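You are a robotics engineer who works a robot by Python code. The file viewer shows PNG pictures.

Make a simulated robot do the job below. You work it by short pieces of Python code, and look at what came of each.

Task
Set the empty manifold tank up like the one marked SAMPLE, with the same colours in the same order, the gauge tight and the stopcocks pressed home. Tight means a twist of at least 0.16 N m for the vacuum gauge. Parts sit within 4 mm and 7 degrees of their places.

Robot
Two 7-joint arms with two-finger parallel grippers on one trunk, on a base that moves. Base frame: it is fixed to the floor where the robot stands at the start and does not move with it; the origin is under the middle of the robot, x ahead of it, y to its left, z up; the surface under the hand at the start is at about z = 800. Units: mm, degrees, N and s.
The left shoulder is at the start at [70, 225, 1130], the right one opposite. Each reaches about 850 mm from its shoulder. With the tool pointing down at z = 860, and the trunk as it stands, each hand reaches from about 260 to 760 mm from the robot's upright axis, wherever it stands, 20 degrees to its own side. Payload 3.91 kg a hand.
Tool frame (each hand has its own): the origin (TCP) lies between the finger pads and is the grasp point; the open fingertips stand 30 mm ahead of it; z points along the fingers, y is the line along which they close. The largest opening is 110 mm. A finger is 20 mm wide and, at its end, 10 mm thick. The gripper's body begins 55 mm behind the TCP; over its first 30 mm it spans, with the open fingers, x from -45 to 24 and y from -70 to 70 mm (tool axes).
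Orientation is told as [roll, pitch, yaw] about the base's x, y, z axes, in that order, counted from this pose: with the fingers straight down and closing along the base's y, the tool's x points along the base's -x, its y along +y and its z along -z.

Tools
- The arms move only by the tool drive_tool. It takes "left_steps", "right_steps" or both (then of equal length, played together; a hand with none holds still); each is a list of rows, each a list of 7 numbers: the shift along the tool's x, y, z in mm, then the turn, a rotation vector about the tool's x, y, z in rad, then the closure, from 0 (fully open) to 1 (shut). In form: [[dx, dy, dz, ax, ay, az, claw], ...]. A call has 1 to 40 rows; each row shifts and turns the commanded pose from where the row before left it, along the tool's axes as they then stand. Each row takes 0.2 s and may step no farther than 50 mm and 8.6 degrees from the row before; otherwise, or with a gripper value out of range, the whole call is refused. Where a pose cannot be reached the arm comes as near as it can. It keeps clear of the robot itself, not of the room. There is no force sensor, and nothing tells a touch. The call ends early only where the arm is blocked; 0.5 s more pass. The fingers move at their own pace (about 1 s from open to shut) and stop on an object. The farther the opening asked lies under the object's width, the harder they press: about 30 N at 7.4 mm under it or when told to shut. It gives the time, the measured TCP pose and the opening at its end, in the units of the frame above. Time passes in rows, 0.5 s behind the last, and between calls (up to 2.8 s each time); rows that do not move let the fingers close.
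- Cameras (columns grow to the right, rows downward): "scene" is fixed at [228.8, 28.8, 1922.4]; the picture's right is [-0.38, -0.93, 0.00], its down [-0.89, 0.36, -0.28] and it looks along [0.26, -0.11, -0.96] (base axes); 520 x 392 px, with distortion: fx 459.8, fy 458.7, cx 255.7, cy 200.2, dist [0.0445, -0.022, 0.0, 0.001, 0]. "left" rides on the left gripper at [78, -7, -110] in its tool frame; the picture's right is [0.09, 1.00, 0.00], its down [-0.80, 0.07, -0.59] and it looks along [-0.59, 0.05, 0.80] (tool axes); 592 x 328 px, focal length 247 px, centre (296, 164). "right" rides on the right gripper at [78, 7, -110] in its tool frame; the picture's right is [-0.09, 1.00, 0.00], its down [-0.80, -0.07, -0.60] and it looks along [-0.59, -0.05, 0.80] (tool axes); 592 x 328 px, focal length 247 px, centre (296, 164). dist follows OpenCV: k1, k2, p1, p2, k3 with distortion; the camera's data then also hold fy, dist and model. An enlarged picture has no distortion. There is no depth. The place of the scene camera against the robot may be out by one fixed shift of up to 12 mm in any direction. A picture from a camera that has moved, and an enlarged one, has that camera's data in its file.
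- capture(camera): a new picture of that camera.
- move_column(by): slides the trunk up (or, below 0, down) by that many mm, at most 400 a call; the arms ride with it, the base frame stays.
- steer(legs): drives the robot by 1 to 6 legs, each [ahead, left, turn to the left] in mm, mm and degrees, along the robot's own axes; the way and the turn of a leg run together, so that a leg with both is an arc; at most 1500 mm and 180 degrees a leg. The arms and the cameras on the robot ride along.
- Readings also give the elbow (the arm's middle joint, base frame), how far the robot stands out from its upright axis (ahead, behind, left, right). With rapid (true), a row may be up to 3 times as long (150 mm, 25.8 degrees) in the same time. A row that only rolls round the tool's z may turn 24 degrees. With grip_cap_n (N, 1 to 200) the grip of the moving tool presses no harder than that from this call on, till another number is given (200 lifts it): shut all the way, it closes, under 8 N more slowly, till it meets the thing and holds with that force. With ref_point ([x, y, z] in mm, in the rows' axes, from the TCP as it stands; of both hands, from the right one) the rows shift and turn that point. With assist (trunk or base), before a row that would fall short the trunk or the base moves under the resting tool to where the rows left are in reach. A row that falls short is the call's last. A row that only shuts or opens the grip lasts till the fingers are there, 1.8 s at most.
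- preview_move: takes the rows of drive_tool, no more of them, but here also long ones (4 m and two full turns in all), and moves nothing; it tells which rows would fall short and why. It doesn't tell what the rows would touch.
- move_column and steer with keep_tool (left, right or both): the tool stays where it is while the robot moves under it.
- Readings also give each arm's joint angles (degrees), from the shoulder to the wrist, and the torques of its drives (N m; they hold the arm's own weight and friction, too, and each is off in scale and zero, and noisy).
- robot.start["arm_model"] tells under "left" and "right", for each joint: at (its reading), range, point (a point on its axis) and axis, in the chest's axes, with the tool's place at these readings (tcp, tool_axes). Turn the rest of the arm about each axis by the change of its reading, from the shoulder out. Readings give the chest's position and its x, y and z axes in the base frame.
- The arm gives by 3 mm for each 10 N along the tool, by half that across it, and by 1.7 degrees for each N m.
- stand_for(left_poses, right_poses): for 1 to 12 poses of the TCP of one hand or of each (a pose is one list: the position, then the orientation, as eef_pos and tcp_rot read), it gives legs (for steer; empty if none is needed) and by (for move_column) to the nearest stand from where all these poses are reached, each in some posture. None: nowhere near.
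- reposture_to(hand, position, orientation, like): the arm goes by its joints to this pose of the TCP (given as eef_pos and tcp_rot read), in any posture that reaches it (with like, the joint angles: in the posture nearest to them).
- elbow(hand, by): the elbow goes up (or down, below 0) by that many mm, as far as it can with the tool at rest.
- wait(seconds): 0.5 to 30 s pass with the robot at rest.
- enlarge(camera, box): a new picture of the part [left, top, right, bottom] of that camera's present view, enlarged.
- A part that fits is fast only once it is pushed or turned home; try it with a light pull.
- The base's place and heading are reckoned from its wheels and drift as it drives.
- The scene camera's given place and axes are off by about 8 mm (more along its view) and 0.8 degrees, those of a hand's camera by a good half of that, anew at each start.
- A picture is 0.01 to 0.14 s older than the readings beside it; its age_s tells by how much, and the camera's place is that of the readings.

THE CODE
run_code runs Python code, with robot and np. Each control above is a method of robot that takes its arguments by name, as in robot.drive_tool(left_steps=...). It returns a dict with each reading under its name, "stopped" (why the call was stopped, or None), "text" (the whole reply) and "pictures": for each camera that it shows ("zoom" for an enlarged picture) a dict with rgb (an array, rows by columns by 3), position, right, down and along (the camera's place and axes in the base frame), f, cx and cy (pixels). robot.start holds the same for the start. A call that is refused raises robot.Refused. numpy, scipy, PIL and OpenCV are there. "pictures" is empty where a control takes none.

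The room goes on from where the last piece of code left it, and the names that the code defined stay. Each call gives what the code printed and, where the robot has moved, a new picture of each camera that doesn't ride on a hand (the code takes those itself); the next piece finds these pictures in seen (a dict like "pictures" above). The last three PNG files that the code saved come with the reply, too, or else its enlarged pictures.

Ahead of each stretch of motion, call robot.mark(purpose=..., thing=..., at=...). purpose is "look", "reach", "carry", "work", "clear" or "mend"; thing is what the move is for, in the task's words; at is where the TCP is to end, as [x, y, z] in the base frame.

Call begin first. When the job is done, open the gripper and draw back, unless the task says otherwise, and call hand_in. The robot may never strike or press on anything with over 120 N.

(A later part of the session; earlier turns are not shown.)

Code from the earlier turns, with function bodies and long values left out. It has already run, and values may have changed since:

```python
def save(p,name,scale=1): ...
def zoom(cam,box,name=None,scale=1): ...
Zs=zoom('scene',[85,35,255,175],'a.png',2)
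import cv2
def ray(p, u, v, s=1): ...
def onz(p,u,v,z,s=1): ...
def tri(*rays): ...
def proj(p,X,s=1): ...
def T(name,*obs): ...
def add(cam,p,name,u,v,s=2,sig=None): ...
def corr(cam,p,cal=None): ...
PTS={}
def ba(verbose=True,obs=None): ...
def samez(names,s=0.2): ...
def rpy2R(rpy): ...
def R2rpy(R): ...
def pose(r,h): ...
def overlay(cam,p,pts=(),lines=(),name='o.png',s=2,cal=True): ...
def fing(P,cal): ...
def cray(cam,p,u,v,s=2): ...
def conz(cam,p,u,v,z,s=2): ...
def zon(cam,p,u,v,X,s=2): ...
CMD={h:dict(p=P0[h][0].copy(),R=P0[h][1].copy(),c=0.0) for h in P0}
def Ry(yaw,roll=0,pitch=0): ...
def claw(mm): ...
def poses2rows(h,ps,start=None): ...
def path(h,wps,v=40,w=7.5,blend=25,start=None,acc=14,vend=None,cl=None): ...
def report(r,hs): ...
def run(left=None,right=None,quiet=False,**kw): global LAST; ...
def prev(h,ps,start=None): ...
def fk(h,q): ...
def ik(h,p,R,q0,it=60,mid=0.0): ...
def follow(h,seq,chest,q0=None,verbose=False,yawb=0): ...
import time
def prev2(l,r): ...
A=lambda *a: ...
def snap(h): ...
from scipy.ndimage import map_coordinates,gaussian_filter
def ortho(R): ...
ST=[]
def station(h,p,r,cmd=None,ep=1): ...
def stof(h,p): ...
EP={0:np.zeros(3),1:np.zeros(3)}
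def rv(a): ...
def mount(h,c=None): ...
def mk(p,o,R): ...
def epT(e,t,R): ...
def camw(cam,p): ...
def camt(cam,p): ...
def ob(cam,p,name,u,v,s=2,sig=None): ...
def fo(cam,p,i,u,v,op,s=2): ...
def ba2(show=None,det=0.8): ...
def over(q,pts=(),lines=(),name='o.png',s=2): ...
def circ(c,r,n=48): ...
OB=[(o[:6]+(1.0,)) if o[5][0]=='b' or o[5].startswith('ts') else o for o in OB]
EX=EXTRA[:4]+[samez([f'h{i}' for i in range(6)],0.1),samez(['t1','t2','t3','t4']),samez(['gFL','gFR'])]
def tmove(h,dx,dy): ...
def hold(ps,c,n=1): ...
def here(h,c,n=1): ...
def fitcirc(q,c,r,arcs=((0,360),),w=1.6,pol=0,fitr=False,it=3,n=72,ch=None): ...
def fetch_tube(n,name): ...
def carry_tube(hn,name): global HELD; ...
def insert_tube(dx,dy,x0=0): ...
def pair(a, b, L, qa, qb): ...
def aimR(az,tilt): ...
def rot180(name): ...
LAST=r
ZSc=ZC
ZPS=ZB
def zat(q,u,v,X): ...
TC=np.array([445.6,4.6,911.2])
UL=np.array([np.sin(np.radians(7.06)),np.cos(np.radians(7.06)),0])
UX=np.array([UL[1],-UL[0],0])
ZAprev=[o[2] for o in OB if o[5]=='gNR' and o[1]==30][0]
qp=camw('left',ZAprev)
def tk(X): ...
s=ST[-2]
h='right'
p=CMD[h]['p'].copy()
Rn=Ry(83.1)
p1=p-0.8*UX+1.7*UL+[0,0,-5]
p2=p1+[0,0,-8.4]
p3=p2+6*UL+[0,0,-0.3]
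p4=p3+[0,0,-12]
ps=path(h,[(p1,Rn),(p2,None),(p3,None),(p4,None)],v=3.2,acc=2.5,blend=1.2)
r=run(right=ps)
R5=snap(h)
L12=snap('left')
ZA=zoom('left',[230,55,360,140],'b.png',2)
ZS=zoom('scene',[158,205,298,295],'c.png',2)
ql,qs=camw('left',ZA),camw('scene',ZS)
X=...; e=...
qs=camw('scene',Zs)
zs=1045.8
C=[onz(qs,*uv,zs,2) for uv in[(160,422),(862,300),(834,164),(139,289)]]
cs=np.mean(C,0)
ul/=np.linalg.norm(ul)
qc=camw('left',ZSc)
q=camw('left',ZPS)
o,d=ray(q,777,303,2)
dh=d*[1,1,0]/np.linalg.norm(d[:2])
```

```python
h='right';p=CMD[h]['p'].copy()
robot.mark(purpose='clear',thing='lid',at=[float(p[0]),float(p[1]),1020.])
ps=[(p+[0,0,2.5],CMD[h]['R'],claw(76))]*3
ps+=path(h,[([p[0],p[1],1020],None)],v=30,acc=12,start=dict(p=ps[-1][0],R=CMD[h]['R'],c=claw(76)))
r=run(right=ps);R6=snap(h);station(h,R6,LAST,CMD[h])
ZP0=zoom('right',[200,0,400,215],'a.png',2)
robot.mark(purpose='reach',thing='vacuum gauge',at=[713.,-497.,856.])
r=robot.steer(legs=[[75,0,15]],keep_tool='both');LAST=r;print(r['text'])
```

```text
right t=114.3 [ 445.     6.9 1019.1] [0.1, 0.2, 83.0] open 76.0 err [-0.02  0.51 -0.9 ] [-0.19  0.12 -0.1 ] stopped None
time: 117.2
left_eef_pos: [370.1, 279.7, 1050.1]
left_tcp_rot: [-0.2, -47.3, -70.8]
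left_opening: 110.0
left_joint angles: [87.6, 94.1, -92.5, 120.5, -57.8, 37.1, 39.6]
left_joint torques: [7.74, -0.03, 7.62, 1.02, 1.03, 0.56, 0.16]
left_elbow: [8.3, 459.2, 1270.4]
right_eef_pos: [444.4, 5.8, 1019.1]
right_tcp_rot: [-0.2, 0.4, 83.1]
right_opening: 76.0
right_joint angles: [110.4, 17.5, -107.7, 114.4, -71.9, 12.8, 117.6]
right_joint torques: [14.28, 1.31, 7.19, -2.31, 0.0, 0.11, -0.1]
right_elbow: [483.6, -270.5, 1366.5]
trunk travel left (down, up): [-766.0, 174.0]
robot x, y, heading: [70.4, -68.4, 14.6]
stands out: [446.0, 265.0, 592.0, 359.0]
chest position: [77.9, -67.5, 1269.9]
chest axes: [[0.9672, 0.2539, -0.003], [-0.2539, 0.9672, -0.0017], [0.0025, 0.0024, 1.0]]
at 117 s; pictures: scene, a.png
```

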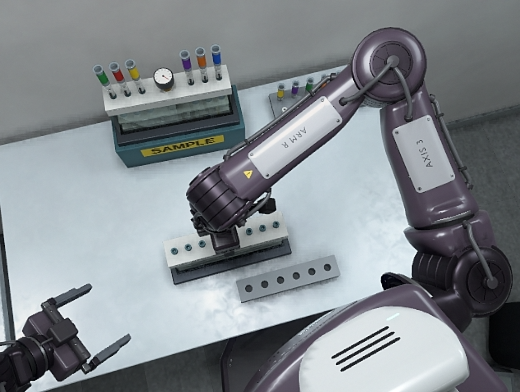

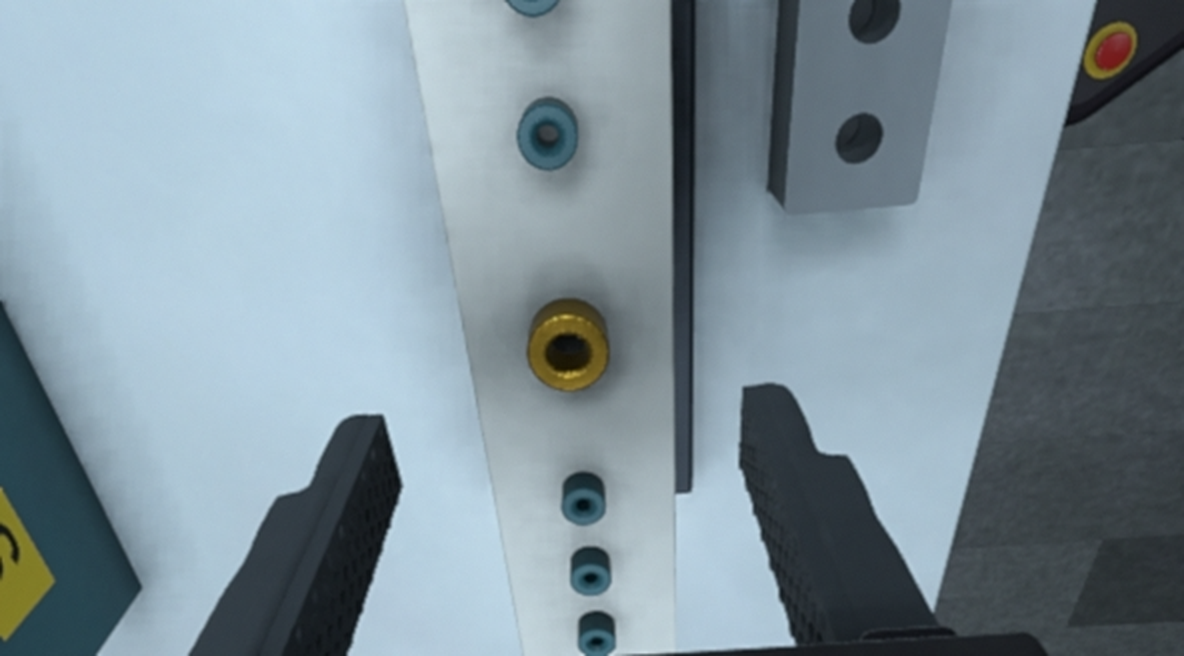

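```python
for n,uv in dict(P3=(548,136),PG=(568.5,353),P2=(583.5,505),P1=(591,577),P0=(597,640)).items(): ob('right',ZP0,n,*uv)
fo('right',ZP0,0,383,416,77);fo('right',ZP0,1,403,487,77);fo('right',ZP0,2,743,389,77);fo('right',ZP0,3,739,463,77)
for n,a,b in[('P0',(749,390),(120,398)),('P1',(658,433),(223,371)),('P2',(578,471),(326,345))]:
    ob('left',ZA,n,*a);ob('scene',ZS,n,*b)
ob('left',ZA,'PG',464,535);ob('left',ZA,'lNL',681,249);ob('scene',ZS,'lNL',76,520);ob('left',ZA,'lFL',951,339);ob('scene',ZS,'lFL',35,327);ob('left',ZA,'lNR',163,572);ob('scene',ZS,'lNR',968,284)
for i,uv in enumerate([(904,542),(845,561),(792,578),(742,593),(696,607)]): ob('left',ZA,f'sc{i}',*uv)
EP[2]=np.zeros(3);CUR=2
for h in CMD:
    t,R=pose(LAST,h);print(h,t-CMD[h]['p'],np.degrees(cv2.Rodrigues(R@CMD[h]['R'].T)[0].ravel()))
R7=snap('right');station('right',R7,LAST,None,ep=2);L13=snap('left');station('left',L13,LAST,None,ep=2)
ZP1=zoom('right',[200,0,400,215],'a.png',2)
ZA=zoom('left',[230,55,360,140],'b.png',2)
ZS=zoom('scene',[158,205,298,295],'c.png',2)
```

```text
left [-0.53 -0.5  -1.63] [-0.33  0.03  0.05]
right [-0.62 -0.59 -0.9 ] [-0.42 -0.15  0.  ]
at 117 s; pictures: a.png, b.png, c.png
```

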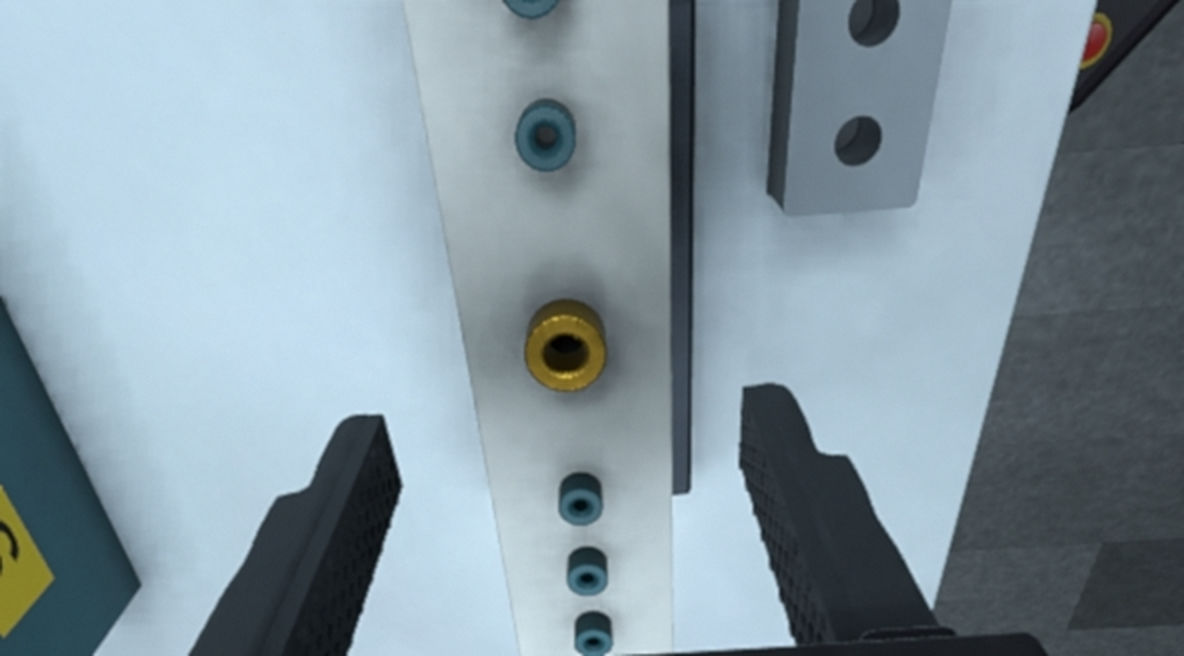

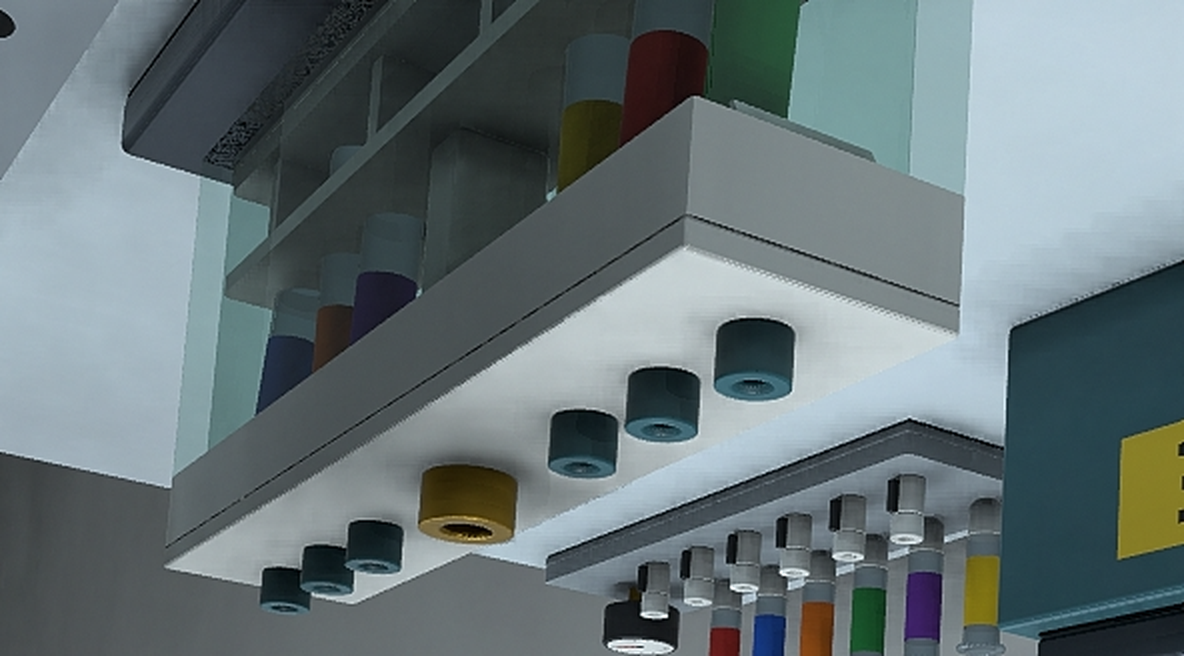

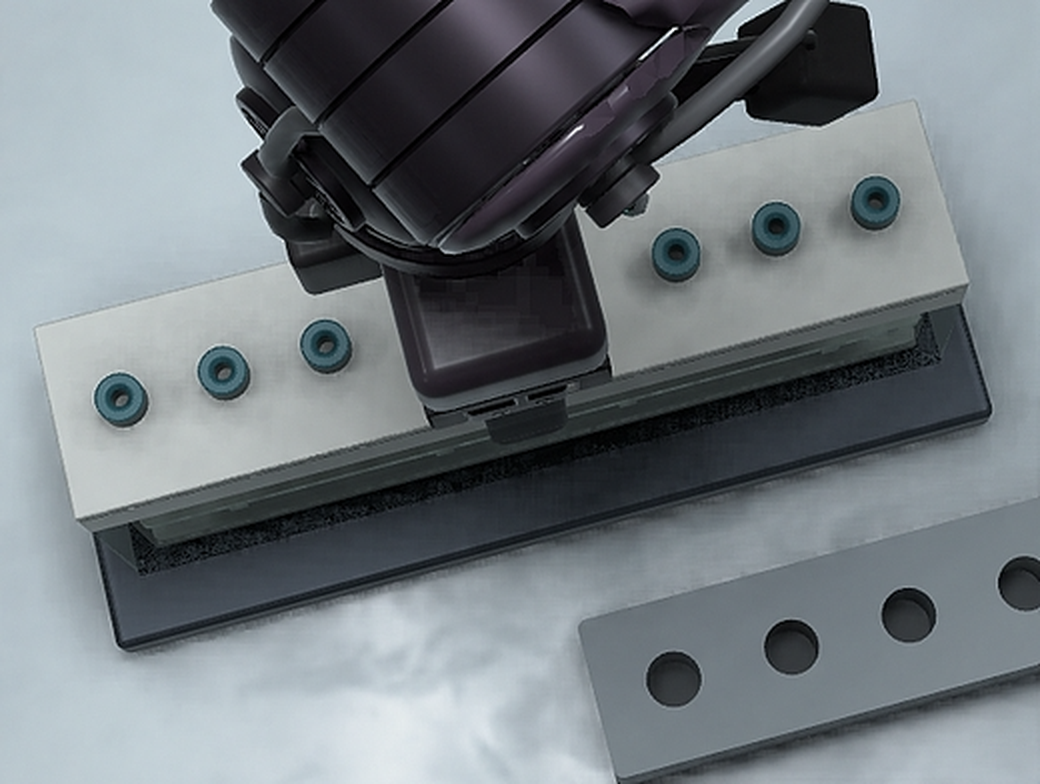

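```python
for n,uv in dict(P3=(545.5,137),PG=(566,353.5),P2=(580,505),P1=(587,577.5),P0=(592.5,641)).items(): ob('right',ZP1,n,*uv)
for n,uv in dict(P0=(754,386),P1=(662,429),P2=(582,467),PG=(466,530),P3=(373,566),P4=(326,588),P5=(285,607),lNL=(686,245),lFL=(956,334),lNR=(165,567),sc0=(907,538),sc1=(848,556),sc2=(794,573),sc3=(744,588),sc4=(698,602),sc5=(655,615),gauge=(640,647)).items(): ob('left',ZA,n,*uv)
for n,uv in dict(P3=(676,253),P4=(776,227),P5=(876,201)).items(): ob('scene',ZS,n,*uv)
EX.append(samez([f'P{i}' for i in range(6)],0.15))
t0=time.time();ba2(show=['P','sc','ca','gau']);print(time.time()-t0)
h='right';p=CMD[h]['p'].copy()
tg=PTS['gauge'].copy();tg[2]=895
RG=Ry(252)
ps=path(h,[([tg[0],tg[1],990],RG),(tg,None)],v=36,w=8.4,blend=60,acc=12,cl=(claw(66),0.2,1))
print(len(ps),prev(h,ps))
```

```text
cost 53.1 n 541 fw 9.429879611634522 EP {0: array([-0.2 , -0.55, -0.25]), 1: array([ 0.09,  0.57, -0.2 ]), 2: array([0., 0., 0.])}
scene [-5.97 -1.51 13.6   0.2   0.69  0.09]
left [-4.55 -0.37 -3.4   0.36  0.93  0.17] [0.19 0.2  0.33 0.06 0.05 0.06] [  79.51  -12.03 -112.24]
right [ 2.62 -6.35 -7.47  0.22  0.06 -0.07] [0.36 0.37 0.29 0.12 0.11 0.07] [  86.88   10.74 -111.93]
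 st 35 [-0.14  0.12 -0.4 ] [ 0.04 -0.01  0.06]
 st 36 [0.29 0.   0.17] [ 0.01 -0.01 -0.03]
 st 37 [0.16 0.01 0.61] [ 0.01 -0.    0.01]
 st 38 [-0.18 -0.03 -0.17] [ 0.02  0.   -0.01]
P0 [460.16 113.98 946.75] [0.5  0.62 0.39]
P1 [456.19  84.42 946.75] [0.49 0.6  0.39]
P2 [452.3   54.89 946.83] [0.49 0.59 0.39]
P3 [438.85 -47.51 946.83] [0.52 0.56 0.41]
P4 [434.99 -77.58 946.81] [0.62 0.81 0.41]
P5 [ 431.28 -107.21  946.77] [0.64 0.83 0.41]
PG [445.53   4.03 949.07] [0.5  0.57 0.43]
ca0 [ 768.54 -269.86  879.66] [0.96 0.98 0.77]
ca1 [ 763.   -307.39  879.68] [0.98 1.   0.78]
ca2 [ 757.11 -344.71  879.64] [1.01 1.03 0.78]
ca3 [ 751.34 -382.18  879.64] [1.04 1.05 0.77]
ca4 [ 745.59 -419.7   879.64] [1.07 1.09 0.78]
ca5 [ 740.01 -457.63  879.71] [1.15 1.23 0.79]
gauge [ 711.33 -499.39  845.8 ] [1.13 1.12 0.89]
sc0 [ 725.45 -263.53  839.86] [0.86 0.88 0.69]
sc1 [ 719.49 -300.88  839.99] [0.88 0.9  0.7 ]
sc2 [ 713.72 -338.45  840.06] [0.91 0.92 0.71]
sc3 [ 707.89 -375.97  840.05] [0.94 0.95 0.72]
sc4 [ 702.11 -413.24  840.03] [0.97 0.98 0.73]
sc5 [ 696.3 -450.9  840. ] [1.04 1.02 0.73]
  res scene None bFR [-0.76  0.68]
  res right 1 bFR [-0.87  0.49]
  res scene None lp0 [0.2  0.85]
  res left 30 gNR [-0.26  1.42]
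  fres left 3 36.9 [-0.28 -0.84]
4.894873142242432
26 every row is in reach
at 117 s; pictures: scene
```

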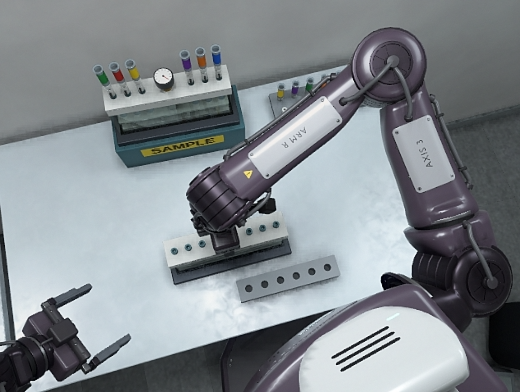

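```python
HP=np.array([[x,y,z] for x in(-45,24) for y in(-75,75) for z in(-55,-130)]+[[x,y,z] for x in(60,125) for y in(-25,35) for z in(-85,-145)]+[[65*np.cos(a),65*np.sin(a),z] for a in np.arange(0,6.28,0.8) for z in(-150,-250)]+[[x,y,30] for x in(-10,10) for y in(-45,45)],float)
def clearance(ps):
    c=np.array([771,3.]);a=np.radians(10.5);ul=np.array([np.sin(a),np.cos(a)]);ux=np.array([ul[1],-ul[0]])
    best=1e9;wall=1e9
    for p,R,_ in ps:
        X=p+HP@R.T;d=X[:,:2]-c;u,v=d@ux,d@ul
        for hu,hv,top in((62,160,930),(30,135,1050),(22,125,1152)):
            e=np.c_[np.maximum(abs(u)-hu,0),np.maximum(abs(v)-hv,0),np.maximum(X[:,2]-top,0)]
            best=min(best,np.linalg.norm(e,axis=1).min())
        wall=min(wall,((845+(X[:,1]+500)*0.125)-X[:,0]).min())
    return round(best),round(wall)
print(clearance(ps))
if min(clearance(ps))>25:
    r=run(right=ps);print(r['right_joint angles'],[l for l in r['text'].split('\n') if 'allow' in l])
    R8=snap(h);station(h,R8,LAST,CMD[h],ep=2)
    over(camw(h,R8),[PTS[n] for n in PTS],name='a.png')
    ZG=zoom(h,[215,40,395,215],'b.png',2)
```

```text
(109, 55)
right t=122.8 [ 713.  -502.   895.4] [0.2, -0.1, -107.9] open 65.8 err [ 1.67 -2.61  0.4 ] [-0.16 -0.16  0.1 ] stopped None
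[92.6, 54.6, -129.3, 46.2, -62.1, 25.7, -149.7] ["right joints allow a turn about the tool's z of: [350.0, -30.0]"]
at 123 s; pictures: scene, a.png, b.png
```

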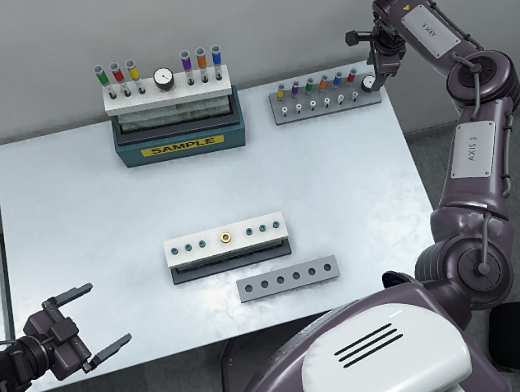

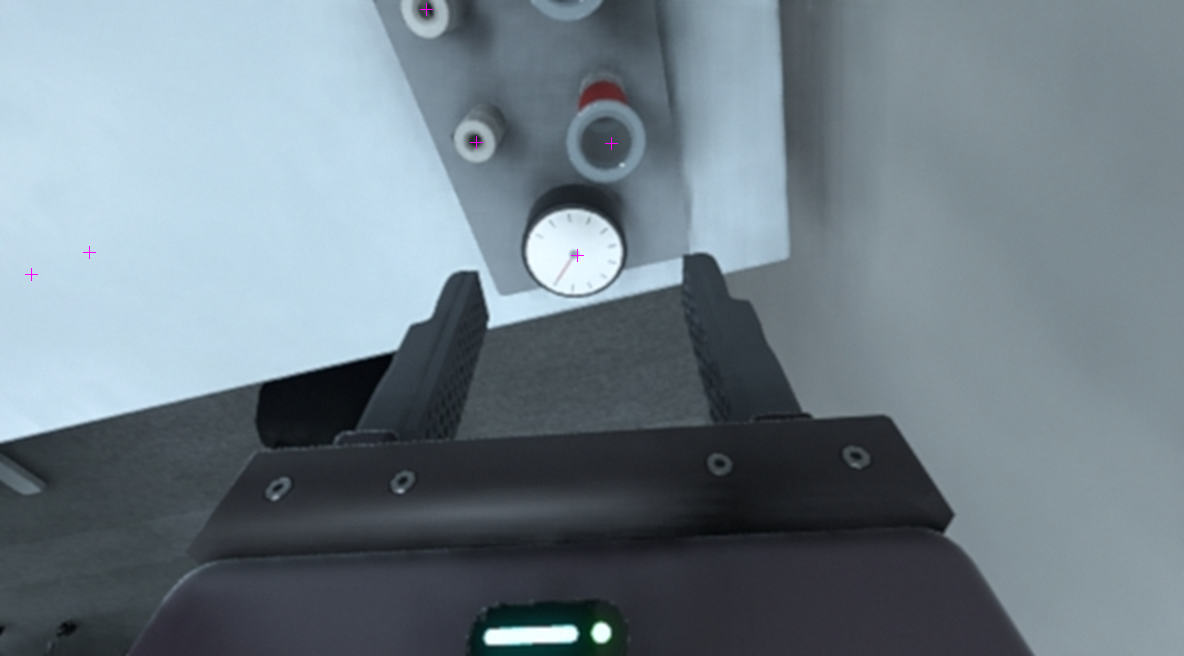

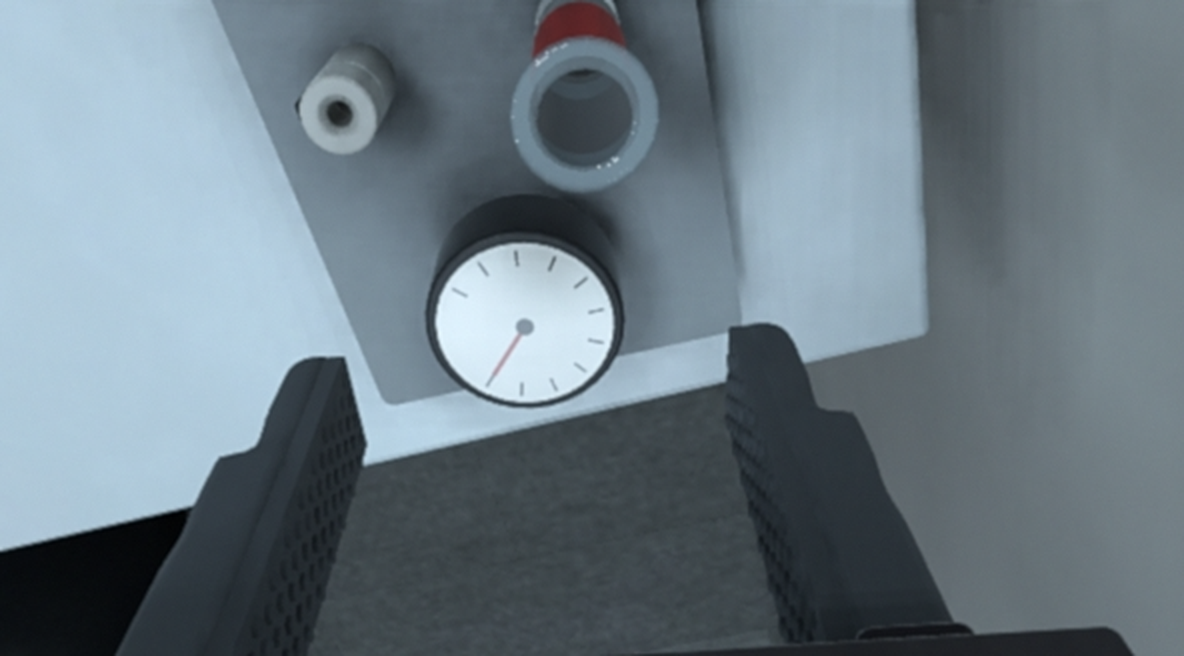

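```python
ob('right',ZG,'gauge',525,326.5);ob('right',ZG,'sc5',339,112);ob('right',ZG,'ca5',584,120);ob('right',R8,'sc4',426,12,sig=0.5)
fo('right',ZG,0,344,358,66.8);fo('right',ZG,1,367,443,66.8);fo('right',ZG,2,729,328,66.8)
ba2(show=['sc','ca5','gau'])
s=ST[-1];q=camw('right',ZG)
c,rr,e=fitcirc(q,PTS['gauge'],19,pol=-1,fitr=True,w=1.5);print(c,rr,e)
d=c-s['t'];print(d,s['R'].T@d)
tg=CMD[h]['p']+d;tg[2]=CMD[h]['p'][2]+d[2]+10.5;print(tg)
ps=path(h,[([tg[0],tg[1],882],None),(tg,None)],v=16,acc=8,blend=6);ps=hold(ps,1.0)
r=run(right=ps,grip_cap_n=30)
R9=snap(h);station(h,R9,LAST,CMD[h],ep=2)
ZG=zoom(h,[215,40,395,215],'b.png',2)
q=camt(h,ZG);print(fitcirc(q,[0,0,10.5],19,pol=-1,fitr=True,w=2))
```

```text
cost 59.2 n 561 fw 9.404955908024036 EP {0: array([-0.33, -0.13, -0.28]), 1: array([-0.14,  0.95, -0.23]), 2: array([0., 0., 0.])}
scene [-5.92 -1.88 13.82  0.16  0.69  0.12]
left [-4.51 -0.31 -3.33  0.38  0.92  0.17] [0.18 0.2  0.33 0.06 0.05 0.06] [  79.42  -11.98 -112.21]
right [ 2.7  -6.18 -7.45  0.26  0.04 -0.09] [0.34 0.35 0.27 0.11 0.1  0.07] [  86.73   10.81 -112.01]
 st 36 [ 0.32 -0.1   0.13] [ 0.01 -0.01 -0.03]
 st 37 [-0.01  0.07  0.58] [ 0.01 -0.    0.01]
 st 38 [-0.2   0.01 -0.21] [ 0.01  0.01 -0.02]
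 st 39 [ 0.2  -0.11  0.48] [0.   0.01 0.01]
ca5 [ 738.86 -457.48  879.54] [0.56 0.62 0.71]
gauge [ 710.55 -499.05  845.66] [0.56 0.66 0.75]
sc0 [ 725.01 -263.49  839.6 ] [0.55 0.56 0.61]
sc1 [ 719.03 -300.83  839.74] [0.55 0.57 0.62]
sc2 [ 713.23 -338.39  839.8 ] [0.56 0.58 0.62]
sc3 [ 707.38 -375.9   839.79] [0.57 0.6  0.63]
sc4 [ 701.69 -413.37  839.7 ] [0.58 0.57 0.63]
sc5 [ 695.95 -450.52  839.68] [0.57 0.57 0.64]
  res scene None bFR [-0.76  0.68]
  res right 1 bFR [-0.88  0.47]
  res scene None lp0 [0.21 0.79]
  res left 30 gNR [-0.24  1.49]
  fres left 3 36.9 [-0.27 -0.85]
  fres right 1 66.8 [0.02 0.43]
[ 710.47 -499.16  845.66] 17.443192499677878 0.049147982772240084
[ -2.32   2.42 -51.  ] [ 1.69 -3.11 50.99]
[ 709.01 -496.97  854.5 ]
right t=125.6 [ 709.6 -500.7  855.4] [0.2, -0.2, -108.1] open 38.6 err [ 0.59 -3.73  0.9 ] [-0.25 -0.13 -0.1 ] stopped None
(array([ 0.42,  0.14, 10.5 ]), np.float64(17.40696158285317), 0.07977737557731501)
at 126 s; pictures: scene, b.png
```

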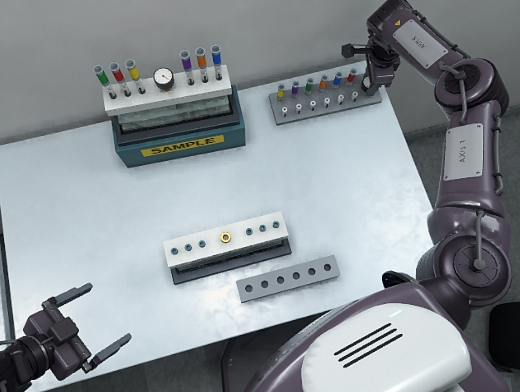

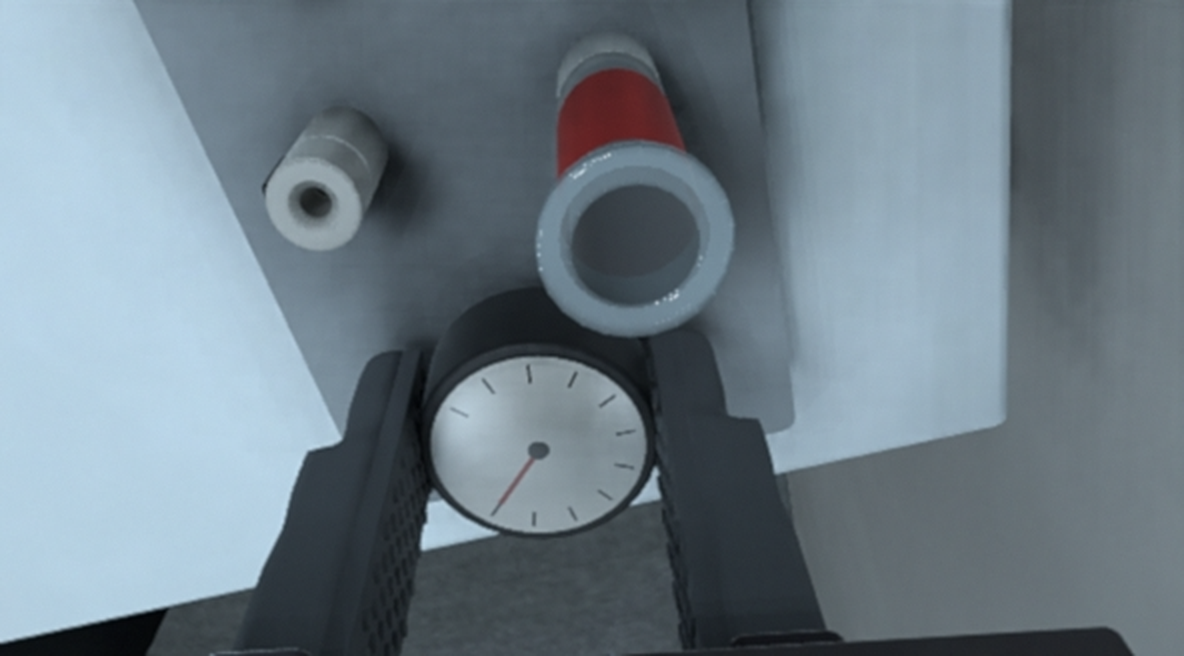

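```python
ob('right',ZG,'sc5',315,202);ob('right',ZG,'ca5',635,244)
h='right';p=CMD[h]['p'].copy()
tg=PTS['PG']+[-0.5,0.8,0];tg[2]=1013
robot.mark(purpose='carry',thing='vacuum gauge',at=[445.5,4.,990.])
ps=path(h,[([p[0],p[1],950],None),([tg[0]+25,tg[1]-50,1050],Ry(350)),([tg[0],tg[1],1040],Ry(358)),(tg,None)],v=38,w=8.4,blend=40,acc=11)
t=prev(h,ps);print(len(ps),t,clearance(ps))
if 'every row' in t and min(clearance(ps))>25:
    r=run(right=ps);print(r['right_joint angles'],[l for l in r['text'].split('\n') if 'allow' in l],r['right_joint torques'])
    R10=snap(h);station(h,R10,LAST,CMD[h],ep=2);print(ST[-1]['ts'])
    L14=snap('left');station('left',L14,LAST,None,ep=2)
    ZG=zoom(h,[180,50,410,200],'a.png',2)
    ZA=zoom('left',[245,105,335,160],'b.png',2)
```

```text
22 every row is in reach (100, 58)
right t=131.1 [ 443.1    3.6 1011.3] [-0.4, -0.2, -1.8] open 38.6 err [-1.74 -1.35 -1.7 ] [-0.41 -0.19  0.2 ] stopped None
[115.3, 15.2, -114.1, 115.1, -65.0, 14.9, -155.5] ["right joints allow a turn about the tool's z of: [330.0, -20.0]"] [14.86, 2.47, 7.05, -2.61, 0.04, 0.1, -0.07]
[array([ 443.1,    3.6, 1011.3]), array([ 443.8 ,    3.95, 1011.85]), array([ 444.84,    4.95, 1013.  ])]
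at 131 s; pictures: scene, a.png, b.png
```

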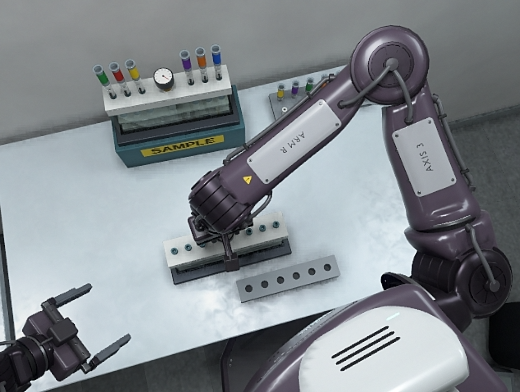

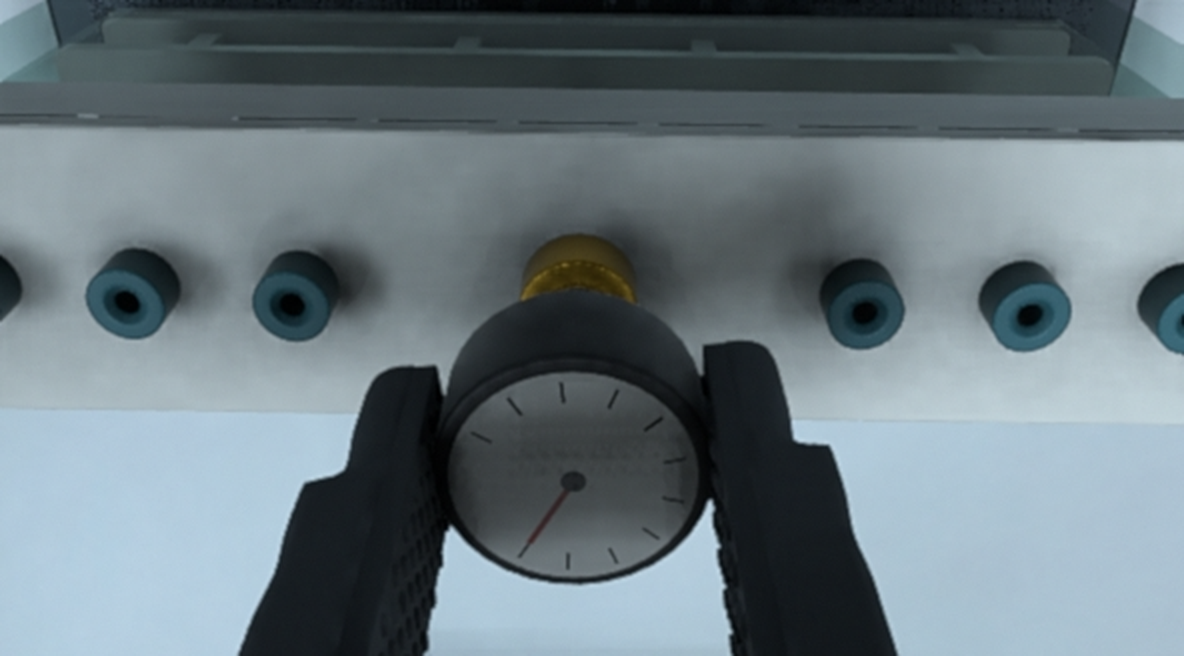

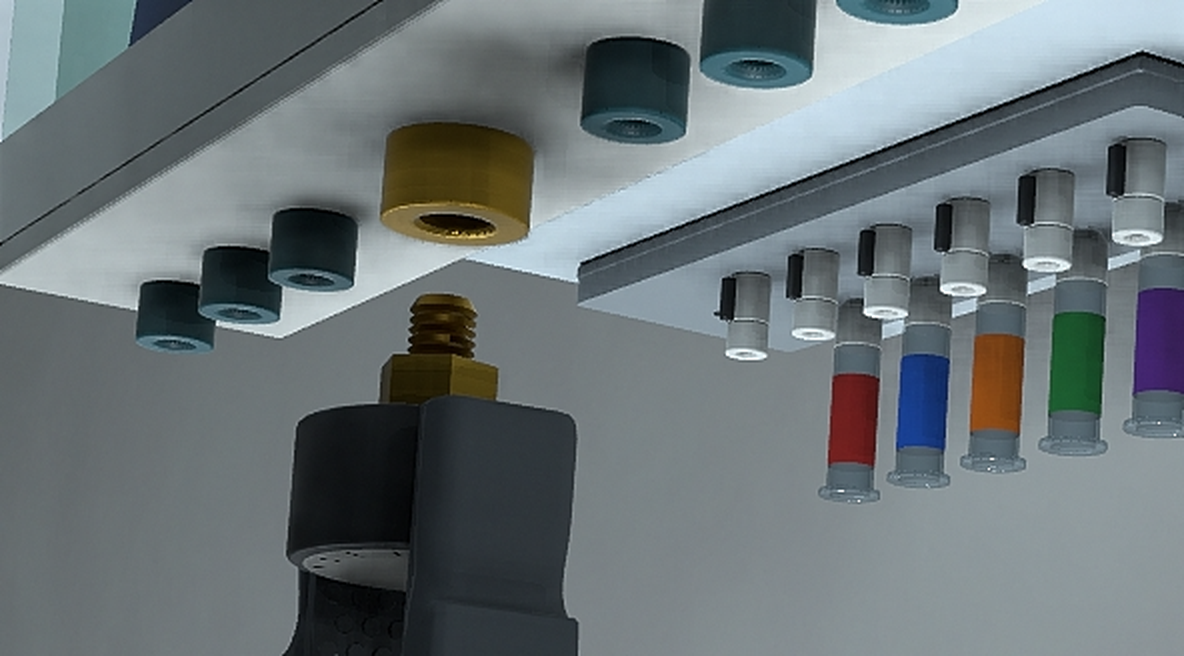

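```python
for n,uv in dict(P4=(125,302),P3=(291,305),P2=(865,313.5),P1=(1030,315.5)).items(): ob('right',ZG,n,*uv)
for n,uv in dict(P1=(755,69),P2=(633,128),PG=(455,225),P3=(311,278),P4=(239,313),P5=(174,344),sc0=(1137,237),sc1=(1046,263),sc2=(962,289),sc3=(885,313),sc4=(813,334),sc5=(746,354)).items(): ob('left',ZA,n,*uv)
ba2(show=['P'])
s=ST[stof('right',R10)];print('tool',s['t'],R2rpy(s['R']))
print('PG in tool',s['R'].T@(PTS['PG']-s['t']))
q=camt('right',ZG);gc=fitcirc(q,[0,0,10.0],17.4,pol=-1,fitr=False,w=1.5);print(gc)
ql=camw('left',ZA)
for zt in(48,50,52):
    X=s['t']+s['R']@np.array([0.5,0.1,zt]);print(zt,X,X-PTS['PG'],proj(ql,X,2))
print(proj(ql,PTS['PG'],2),proj(ql,PTS['PG']+[0,0,11],2),proj(ql,PTS['PG']+[0,0,20],2))
```

```text
cost 62.9 n 615 fw 9.403942615334968 EP {0: array([-0.47, -0.18, -0.29]), 1: array([-0.33,  0.93, -0.24]), 2: array([0., 0., 0.])}
scene [-5.93 -2.01 13.84  0.15  0.7   0.12]
left [-4.59 -0.29 -3.35  0.39  0.94  0.17] [0.17 0.19 0.32 0.05 0.04 0.06] [  79.41  -12.06 -112.23]
right [ 2.6  -6.15 -7.42  0.26  0.07 -0.08] [0.33 0.33 0.26 0.11 0.1  0.06] [  86.7    10.71 -112.01]
 st 39 [ 0.15 -0.1   0.45] [-0.    0.01  0.01]
 st 40 [-0.22 -0.19  0.19] [ 0.01 -0.   -0.  ]
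 st 41 [0.74 0.15 0.12] [ 0.01 -0.01 -0.01]
 st 42 [-0.12  0.28 -0.39] [-0.02 -0.03  0.06]
P0 [459.83 113.98 946.73] [0.37 0.45 0.33]
P1 [455.82  84.43 946.74] [0.34 0.4  0.32]
P2 [451.96  54.91 946.82] [0.33 0.39 0.32]
P3 [438.53 -47.52 946.79] [0.33 0.39 0.34]
P4 [434.63 -77.29 946.77] [0.36 0.49 0.34]
P5 [ 430.89 -107.08  946.74] [0.4  0.67 0.35]
PG [445.2    4.07 949.02] [0.33 0.4  0.35]
  res scene None bFR [-0.76  0.67]
  res right 1 bFR [-0.85  0.49]
  res scene None lp0 [0.22 0.8 ]
  res left 30 gNR [-0.25  1.49]
  fres left 3 36.9 [-0.27 -0.84]
  fres right 1 66.8 [0.01 0.42]
tool [ 444.65    4.32 1012.17] [-0.5  -0.22 -1.84]
PG in tool [-0.32  0.32 63.15]
(array([ 0.79,  0.13, 10.  ]), 17.4, 0.09277983389539379)
48 [444.32   4.01 964.17] [-0.88 -0.06 15.14] [441.04 325.45]
50 [444.33   3.99 962.17] [-0.87 -0.08 13.15] [442.07 312.01]
52 [444.34   3.97 960.17] [-0.86 -0.1  11.15] [443.11 298.59]
[454.66 224.75] [449.04 298.43] [444.42 359.05]
at 131 s; pictures: none, as the robot has not moved
```

```python
h='right'
CMD[h]=dict(p=s['t'].copy(),R=s['R'].copy(),c=1.0)
GO=np.array([0.6,0.13,0]);YG=358.2;Rg=Ry(YG)
tg=PTS['PG']-Rg@GO
ps=path(h,[([tg[0],tg[1],1006],Rg),([tg[0],tg[1],996],None)],v=4,acc=3,blend=1)
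r=run(right=ps);print(r['right_joint angles'],r['right_joint torques'])
R11=snap(h);station(h,R11,LAST,CMD[h],ep=2);print(ST[-1]['ts'])
L15=snap('left')
ZG=zoom(h,[180,50,410,200],'a.png',2)
ZA=zoom('left',[245,105,335,160],'b.png',2)
```

```text
right t=132.5 [446.    4.2 993.9] [0.2, 0.0, -1.8] open 38.6 err [ 0.2   0.27 -2.1 ] [ 0.2  -0.01  0.  ] stopped None
[113.3, 15.5, -115.6, 114.8, -63.3, 12.3, -156.1] [15.58, 2.0, 7.33, -2.24, -0.3, 0.13, 0.0]
[array([446. ,   4.2, 993.9]), array([444.78,   4.22, 994.64]), array([445.8 ,   3.93, 996.  ])]
at 132 s; pictures: scene, a.png, b.png
```

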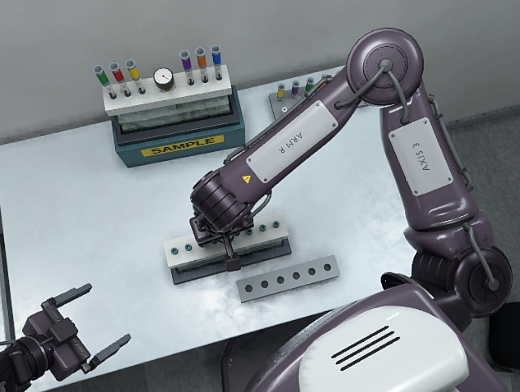

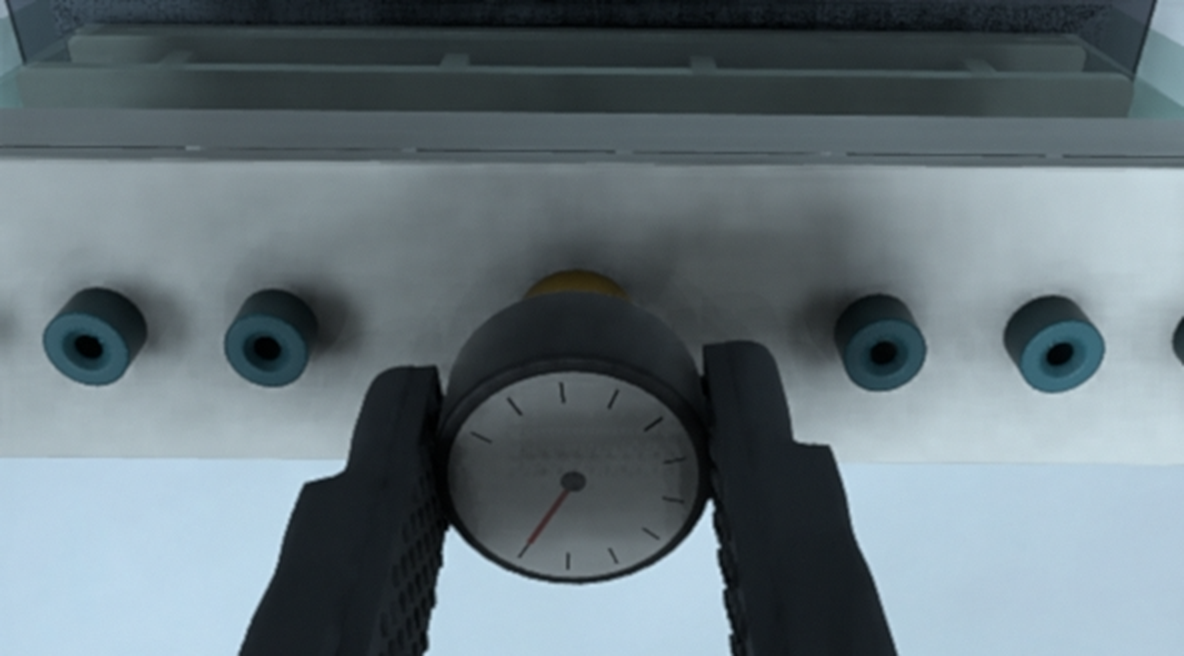

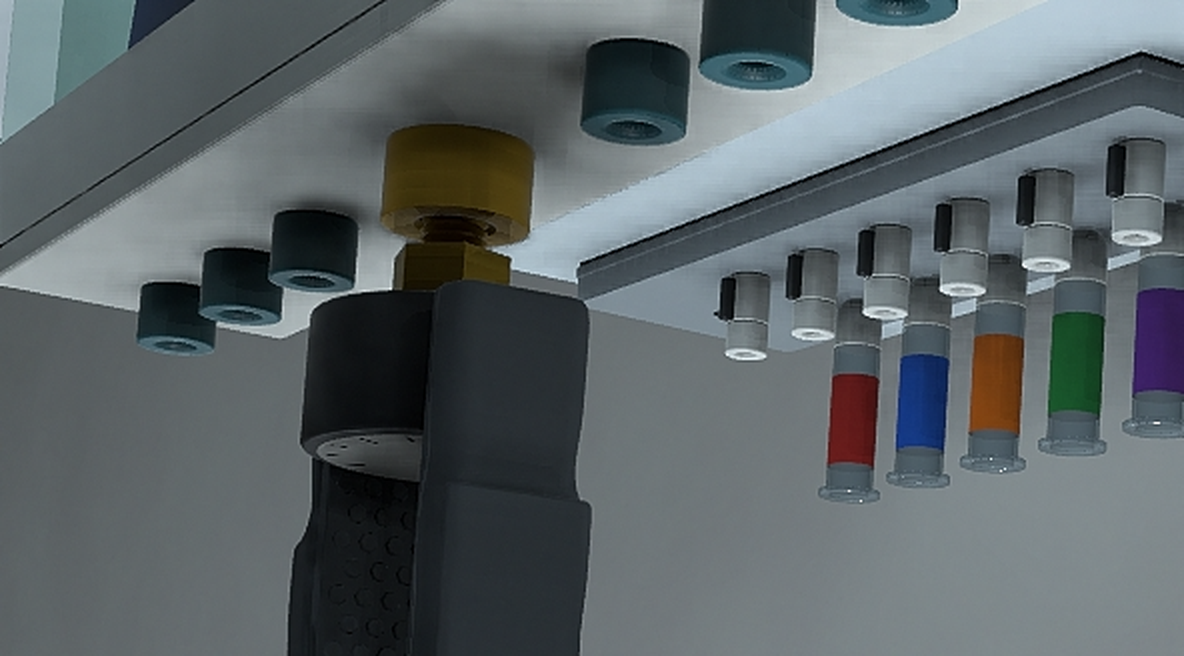

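```python
def hexz(z):
    # height of the gauge case's lower silhouette in the left picture (px at 2x)
    g=np.asarray(z['rgb']).astype(float).mean(2);col=gaussian_filter(g[:,170:185].mean(1),0.8)
    j=np.arange(120,175);gr=-np.gradient(col)[j];k=gr.argmax();w=gr[max(k-2,0):k+3].clip(0);return 2*float((j[max(k-2,0):k+3]*w).sum()/w.sum())
def locate(h,names,box=None,p=None,rad=6.9,arcs=((100,260),),pol=1,save_as=None):
    """tool position from ports seen in the hand camera (orientation from readings)"""
    s=ST[stof(h,p)];q=camt(h,p);R=s['R'];t=s['t'].copy()
    for it in range(2):
        rows=[];b=[];L=[]
        for n in names:
            c0=R.T@(PTS[n]-t);c,_,e=fitcirc(q,c0,rad,arcs=arcs,pol=pol,w=1.5 if it==0 else 0.8)
            d=R@(c-q['position']);d/=np.linalg.norm(d);M=np.eye(3)-np.outer(d,d)
            rows.append(M);b.append(M@(PTS[n]-R@q['position']));L.append(circ(c,rad))
        A=np.vstack(rows+[np.eye(3)*0.1]);B=np.concatenate(b+[s['t']*0.1]);t=np.linalg.lstsq(A,B,rcond=None)[0]
    if save_as: over(q,lines=L,name=save_as)
    return t
print(hexz(ZA),locate('right',['P1','P2','P3','P4'],p=ZG))
robot.mark(purpose='work',thing='vacuum gauge',at=[445.5,4.,991.])
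p=CMD[h]['p']+[-0.2,0,-3.2]
r=run(right=path(h,[(p,None)],v=2,acc=2));print(r['right_joint torques'])
R11=snap(h);station(h,R11,LAST,CMD[h],ep=2);print(ST[-1]['ts'])
ZG=zoom(h,[180,50,410,200])
ZA=zoom('left',[245,105,335,160],'b.png',2)
print(hexz(ZA),locate('right',['P1','P2','P3','P4'],p=ZG,save_as='a.png'))
```

```text
293.36513228796434 [445.29   3.55 994.77]
right t=133.2 [445.7   4.2 993.8] [0.2, -0.1, -1.8] open 38.6 err [0.1  0.27 1.  ] [ 0.2  -0.11  0.  ] stopped None
[12.06, 1.12, 4.96, -1.98, -0.18, -0.04, -0.05]
[array([445.7,   4.2, 993.8]), array([446.13,   3.73, 995.71]), array([445.6 ,   3.93, 992.8 ])]
291.41687592604694 [445.19   3.51 994.74]
at 133 s; pictures: scene, b.png, a.png
```

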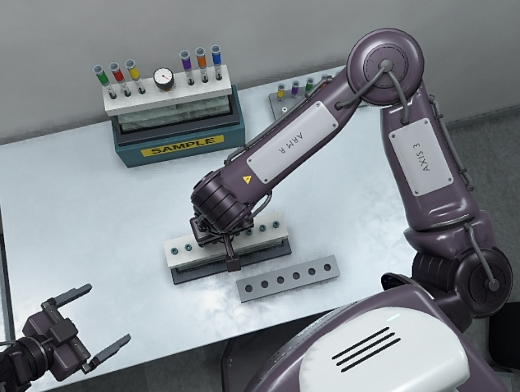

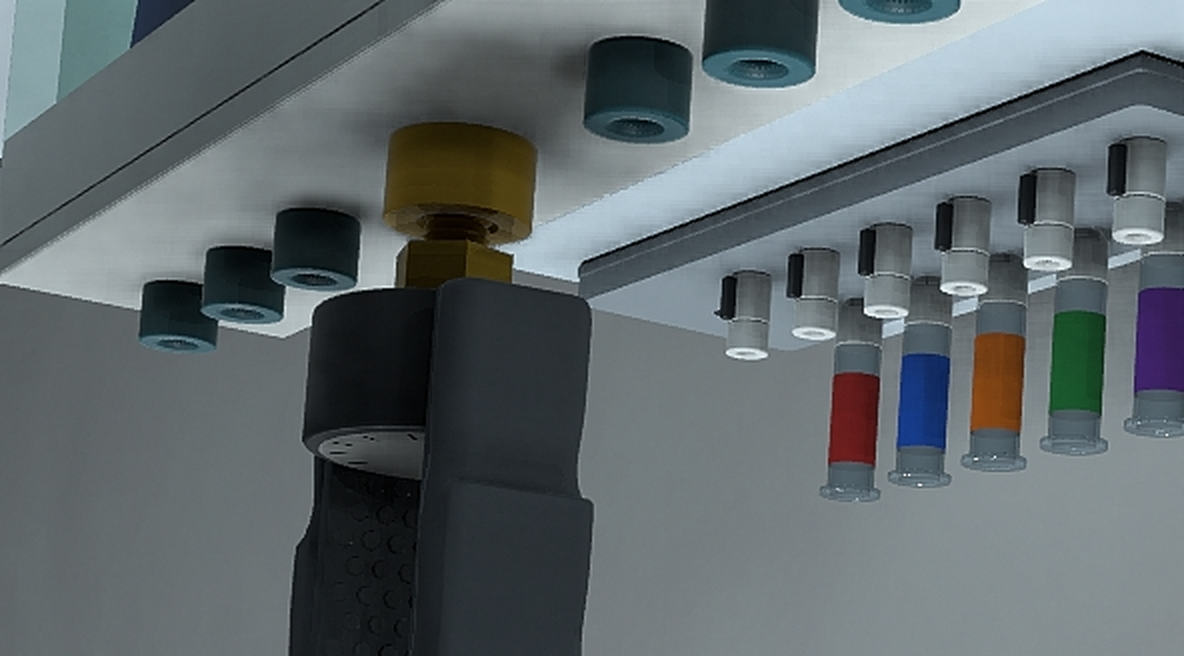

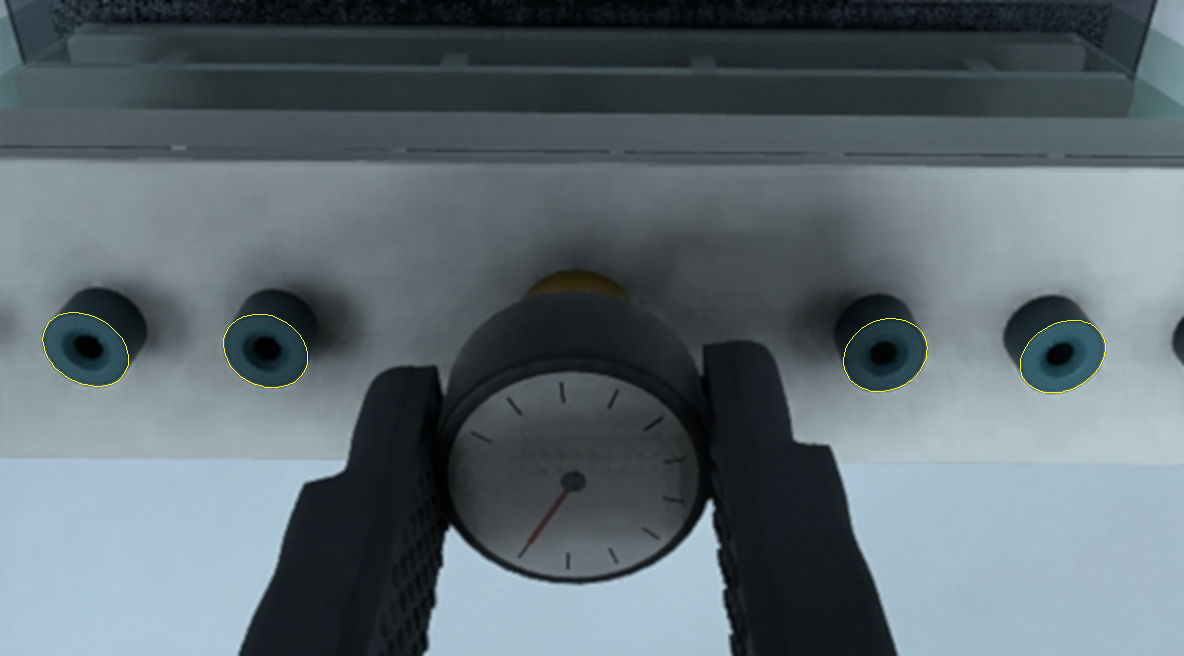

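```python
def twist(degs,c=1.0,ref=None,**kw):
    global LAST
    h='right';rows=[[0,0,0,0,0,float(np.radians(d)),c] for d in degs]
    if ref is not None: kw['ref_point']=[float(a) for a in ref]
    r=robot.drive_tool(right_steps=rows,**kw);LAST=r
    Rn=CMD[h]['R']@rv([0,0,sum(degs)])
    if ref is not None: CMD[h]['p']=CMD[h]['p']+CMD[h]['R']@ref-Rn@ref
    CMD[h]['R']=Rn;CMD[h]['c']=c
    report(r,[h]);print(r['right_joint angles'],r['right_joint torques'])
    if r['stopped']:print(r['text'])
    return r
def needle(z):
    q=camt('right',z);c,_,_=fitcirc(q,[0.5,0,10.0],17.4,pol=-1,w=2)
    g=np.asarray(z['rgb']).astype(float);red=g[...,0]-g[...,1:].mean(2)
    a=np.radians(np.arange(0,360,0.5));rs=np.arange(4,12,0.5)
    X=c+[0,0,-0.3]+rs[None,:,None]*np.c_[np.cos(a),np.sin(a),0*a][:,None,:];uv=proj(q,X)
    v=map_coordinates(gaussian_filter(red,1),[uv[...,1]-.5,uv[...,0]-.5],order=1).mean(1)
    return c,float(np.degrees(a[v.argmax()]))
print(needle(ZG))
r=twist([8,16,22,22,22,22,22,20,16,10],ref=GO,grip_cap_n=14)
R11=snap(h);station(h,R11,LAST,CMD[h],ep=2);print(ST[-1]['ts'])
ZG=zoom(h,[180,50,410,200],'a.png',2);ZA=zoom('left',[245,105,335,160],'b.png',2)
print(hexz(ZA),needle(ZG),locate('right',['P1','P2','P3','P4'],p=ZG))
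```

```text
(array([ 0.8 ,  0.13, 10.  ]), 216.0)
right t=135.6 [444.5   3.8 993.6] [-0.1, 0.1, 177.9] open 38.7 err [ 0.09 -0.42  0.8 ] [ 0.1 -0.1 -0.3] stopped None
[107.0, 17.4, -109.6, 113.9, -70.3, 8.8, 22.1] [13.62, 0.86, 6.74, -0.83, -0.34, 0.22, -0.01]
[array([444.5,   3.8, 993.6]), array([445.  ,   4.05, 994.19]), array([444.41,   4.22, 992.8 ])]
284.67084439064917 (array([ 0.78,  0.1 , 10.  ]), 216.5) [445.17   3.59 993.93]
at 136 s; pictures: scene, a.png, b.png
```

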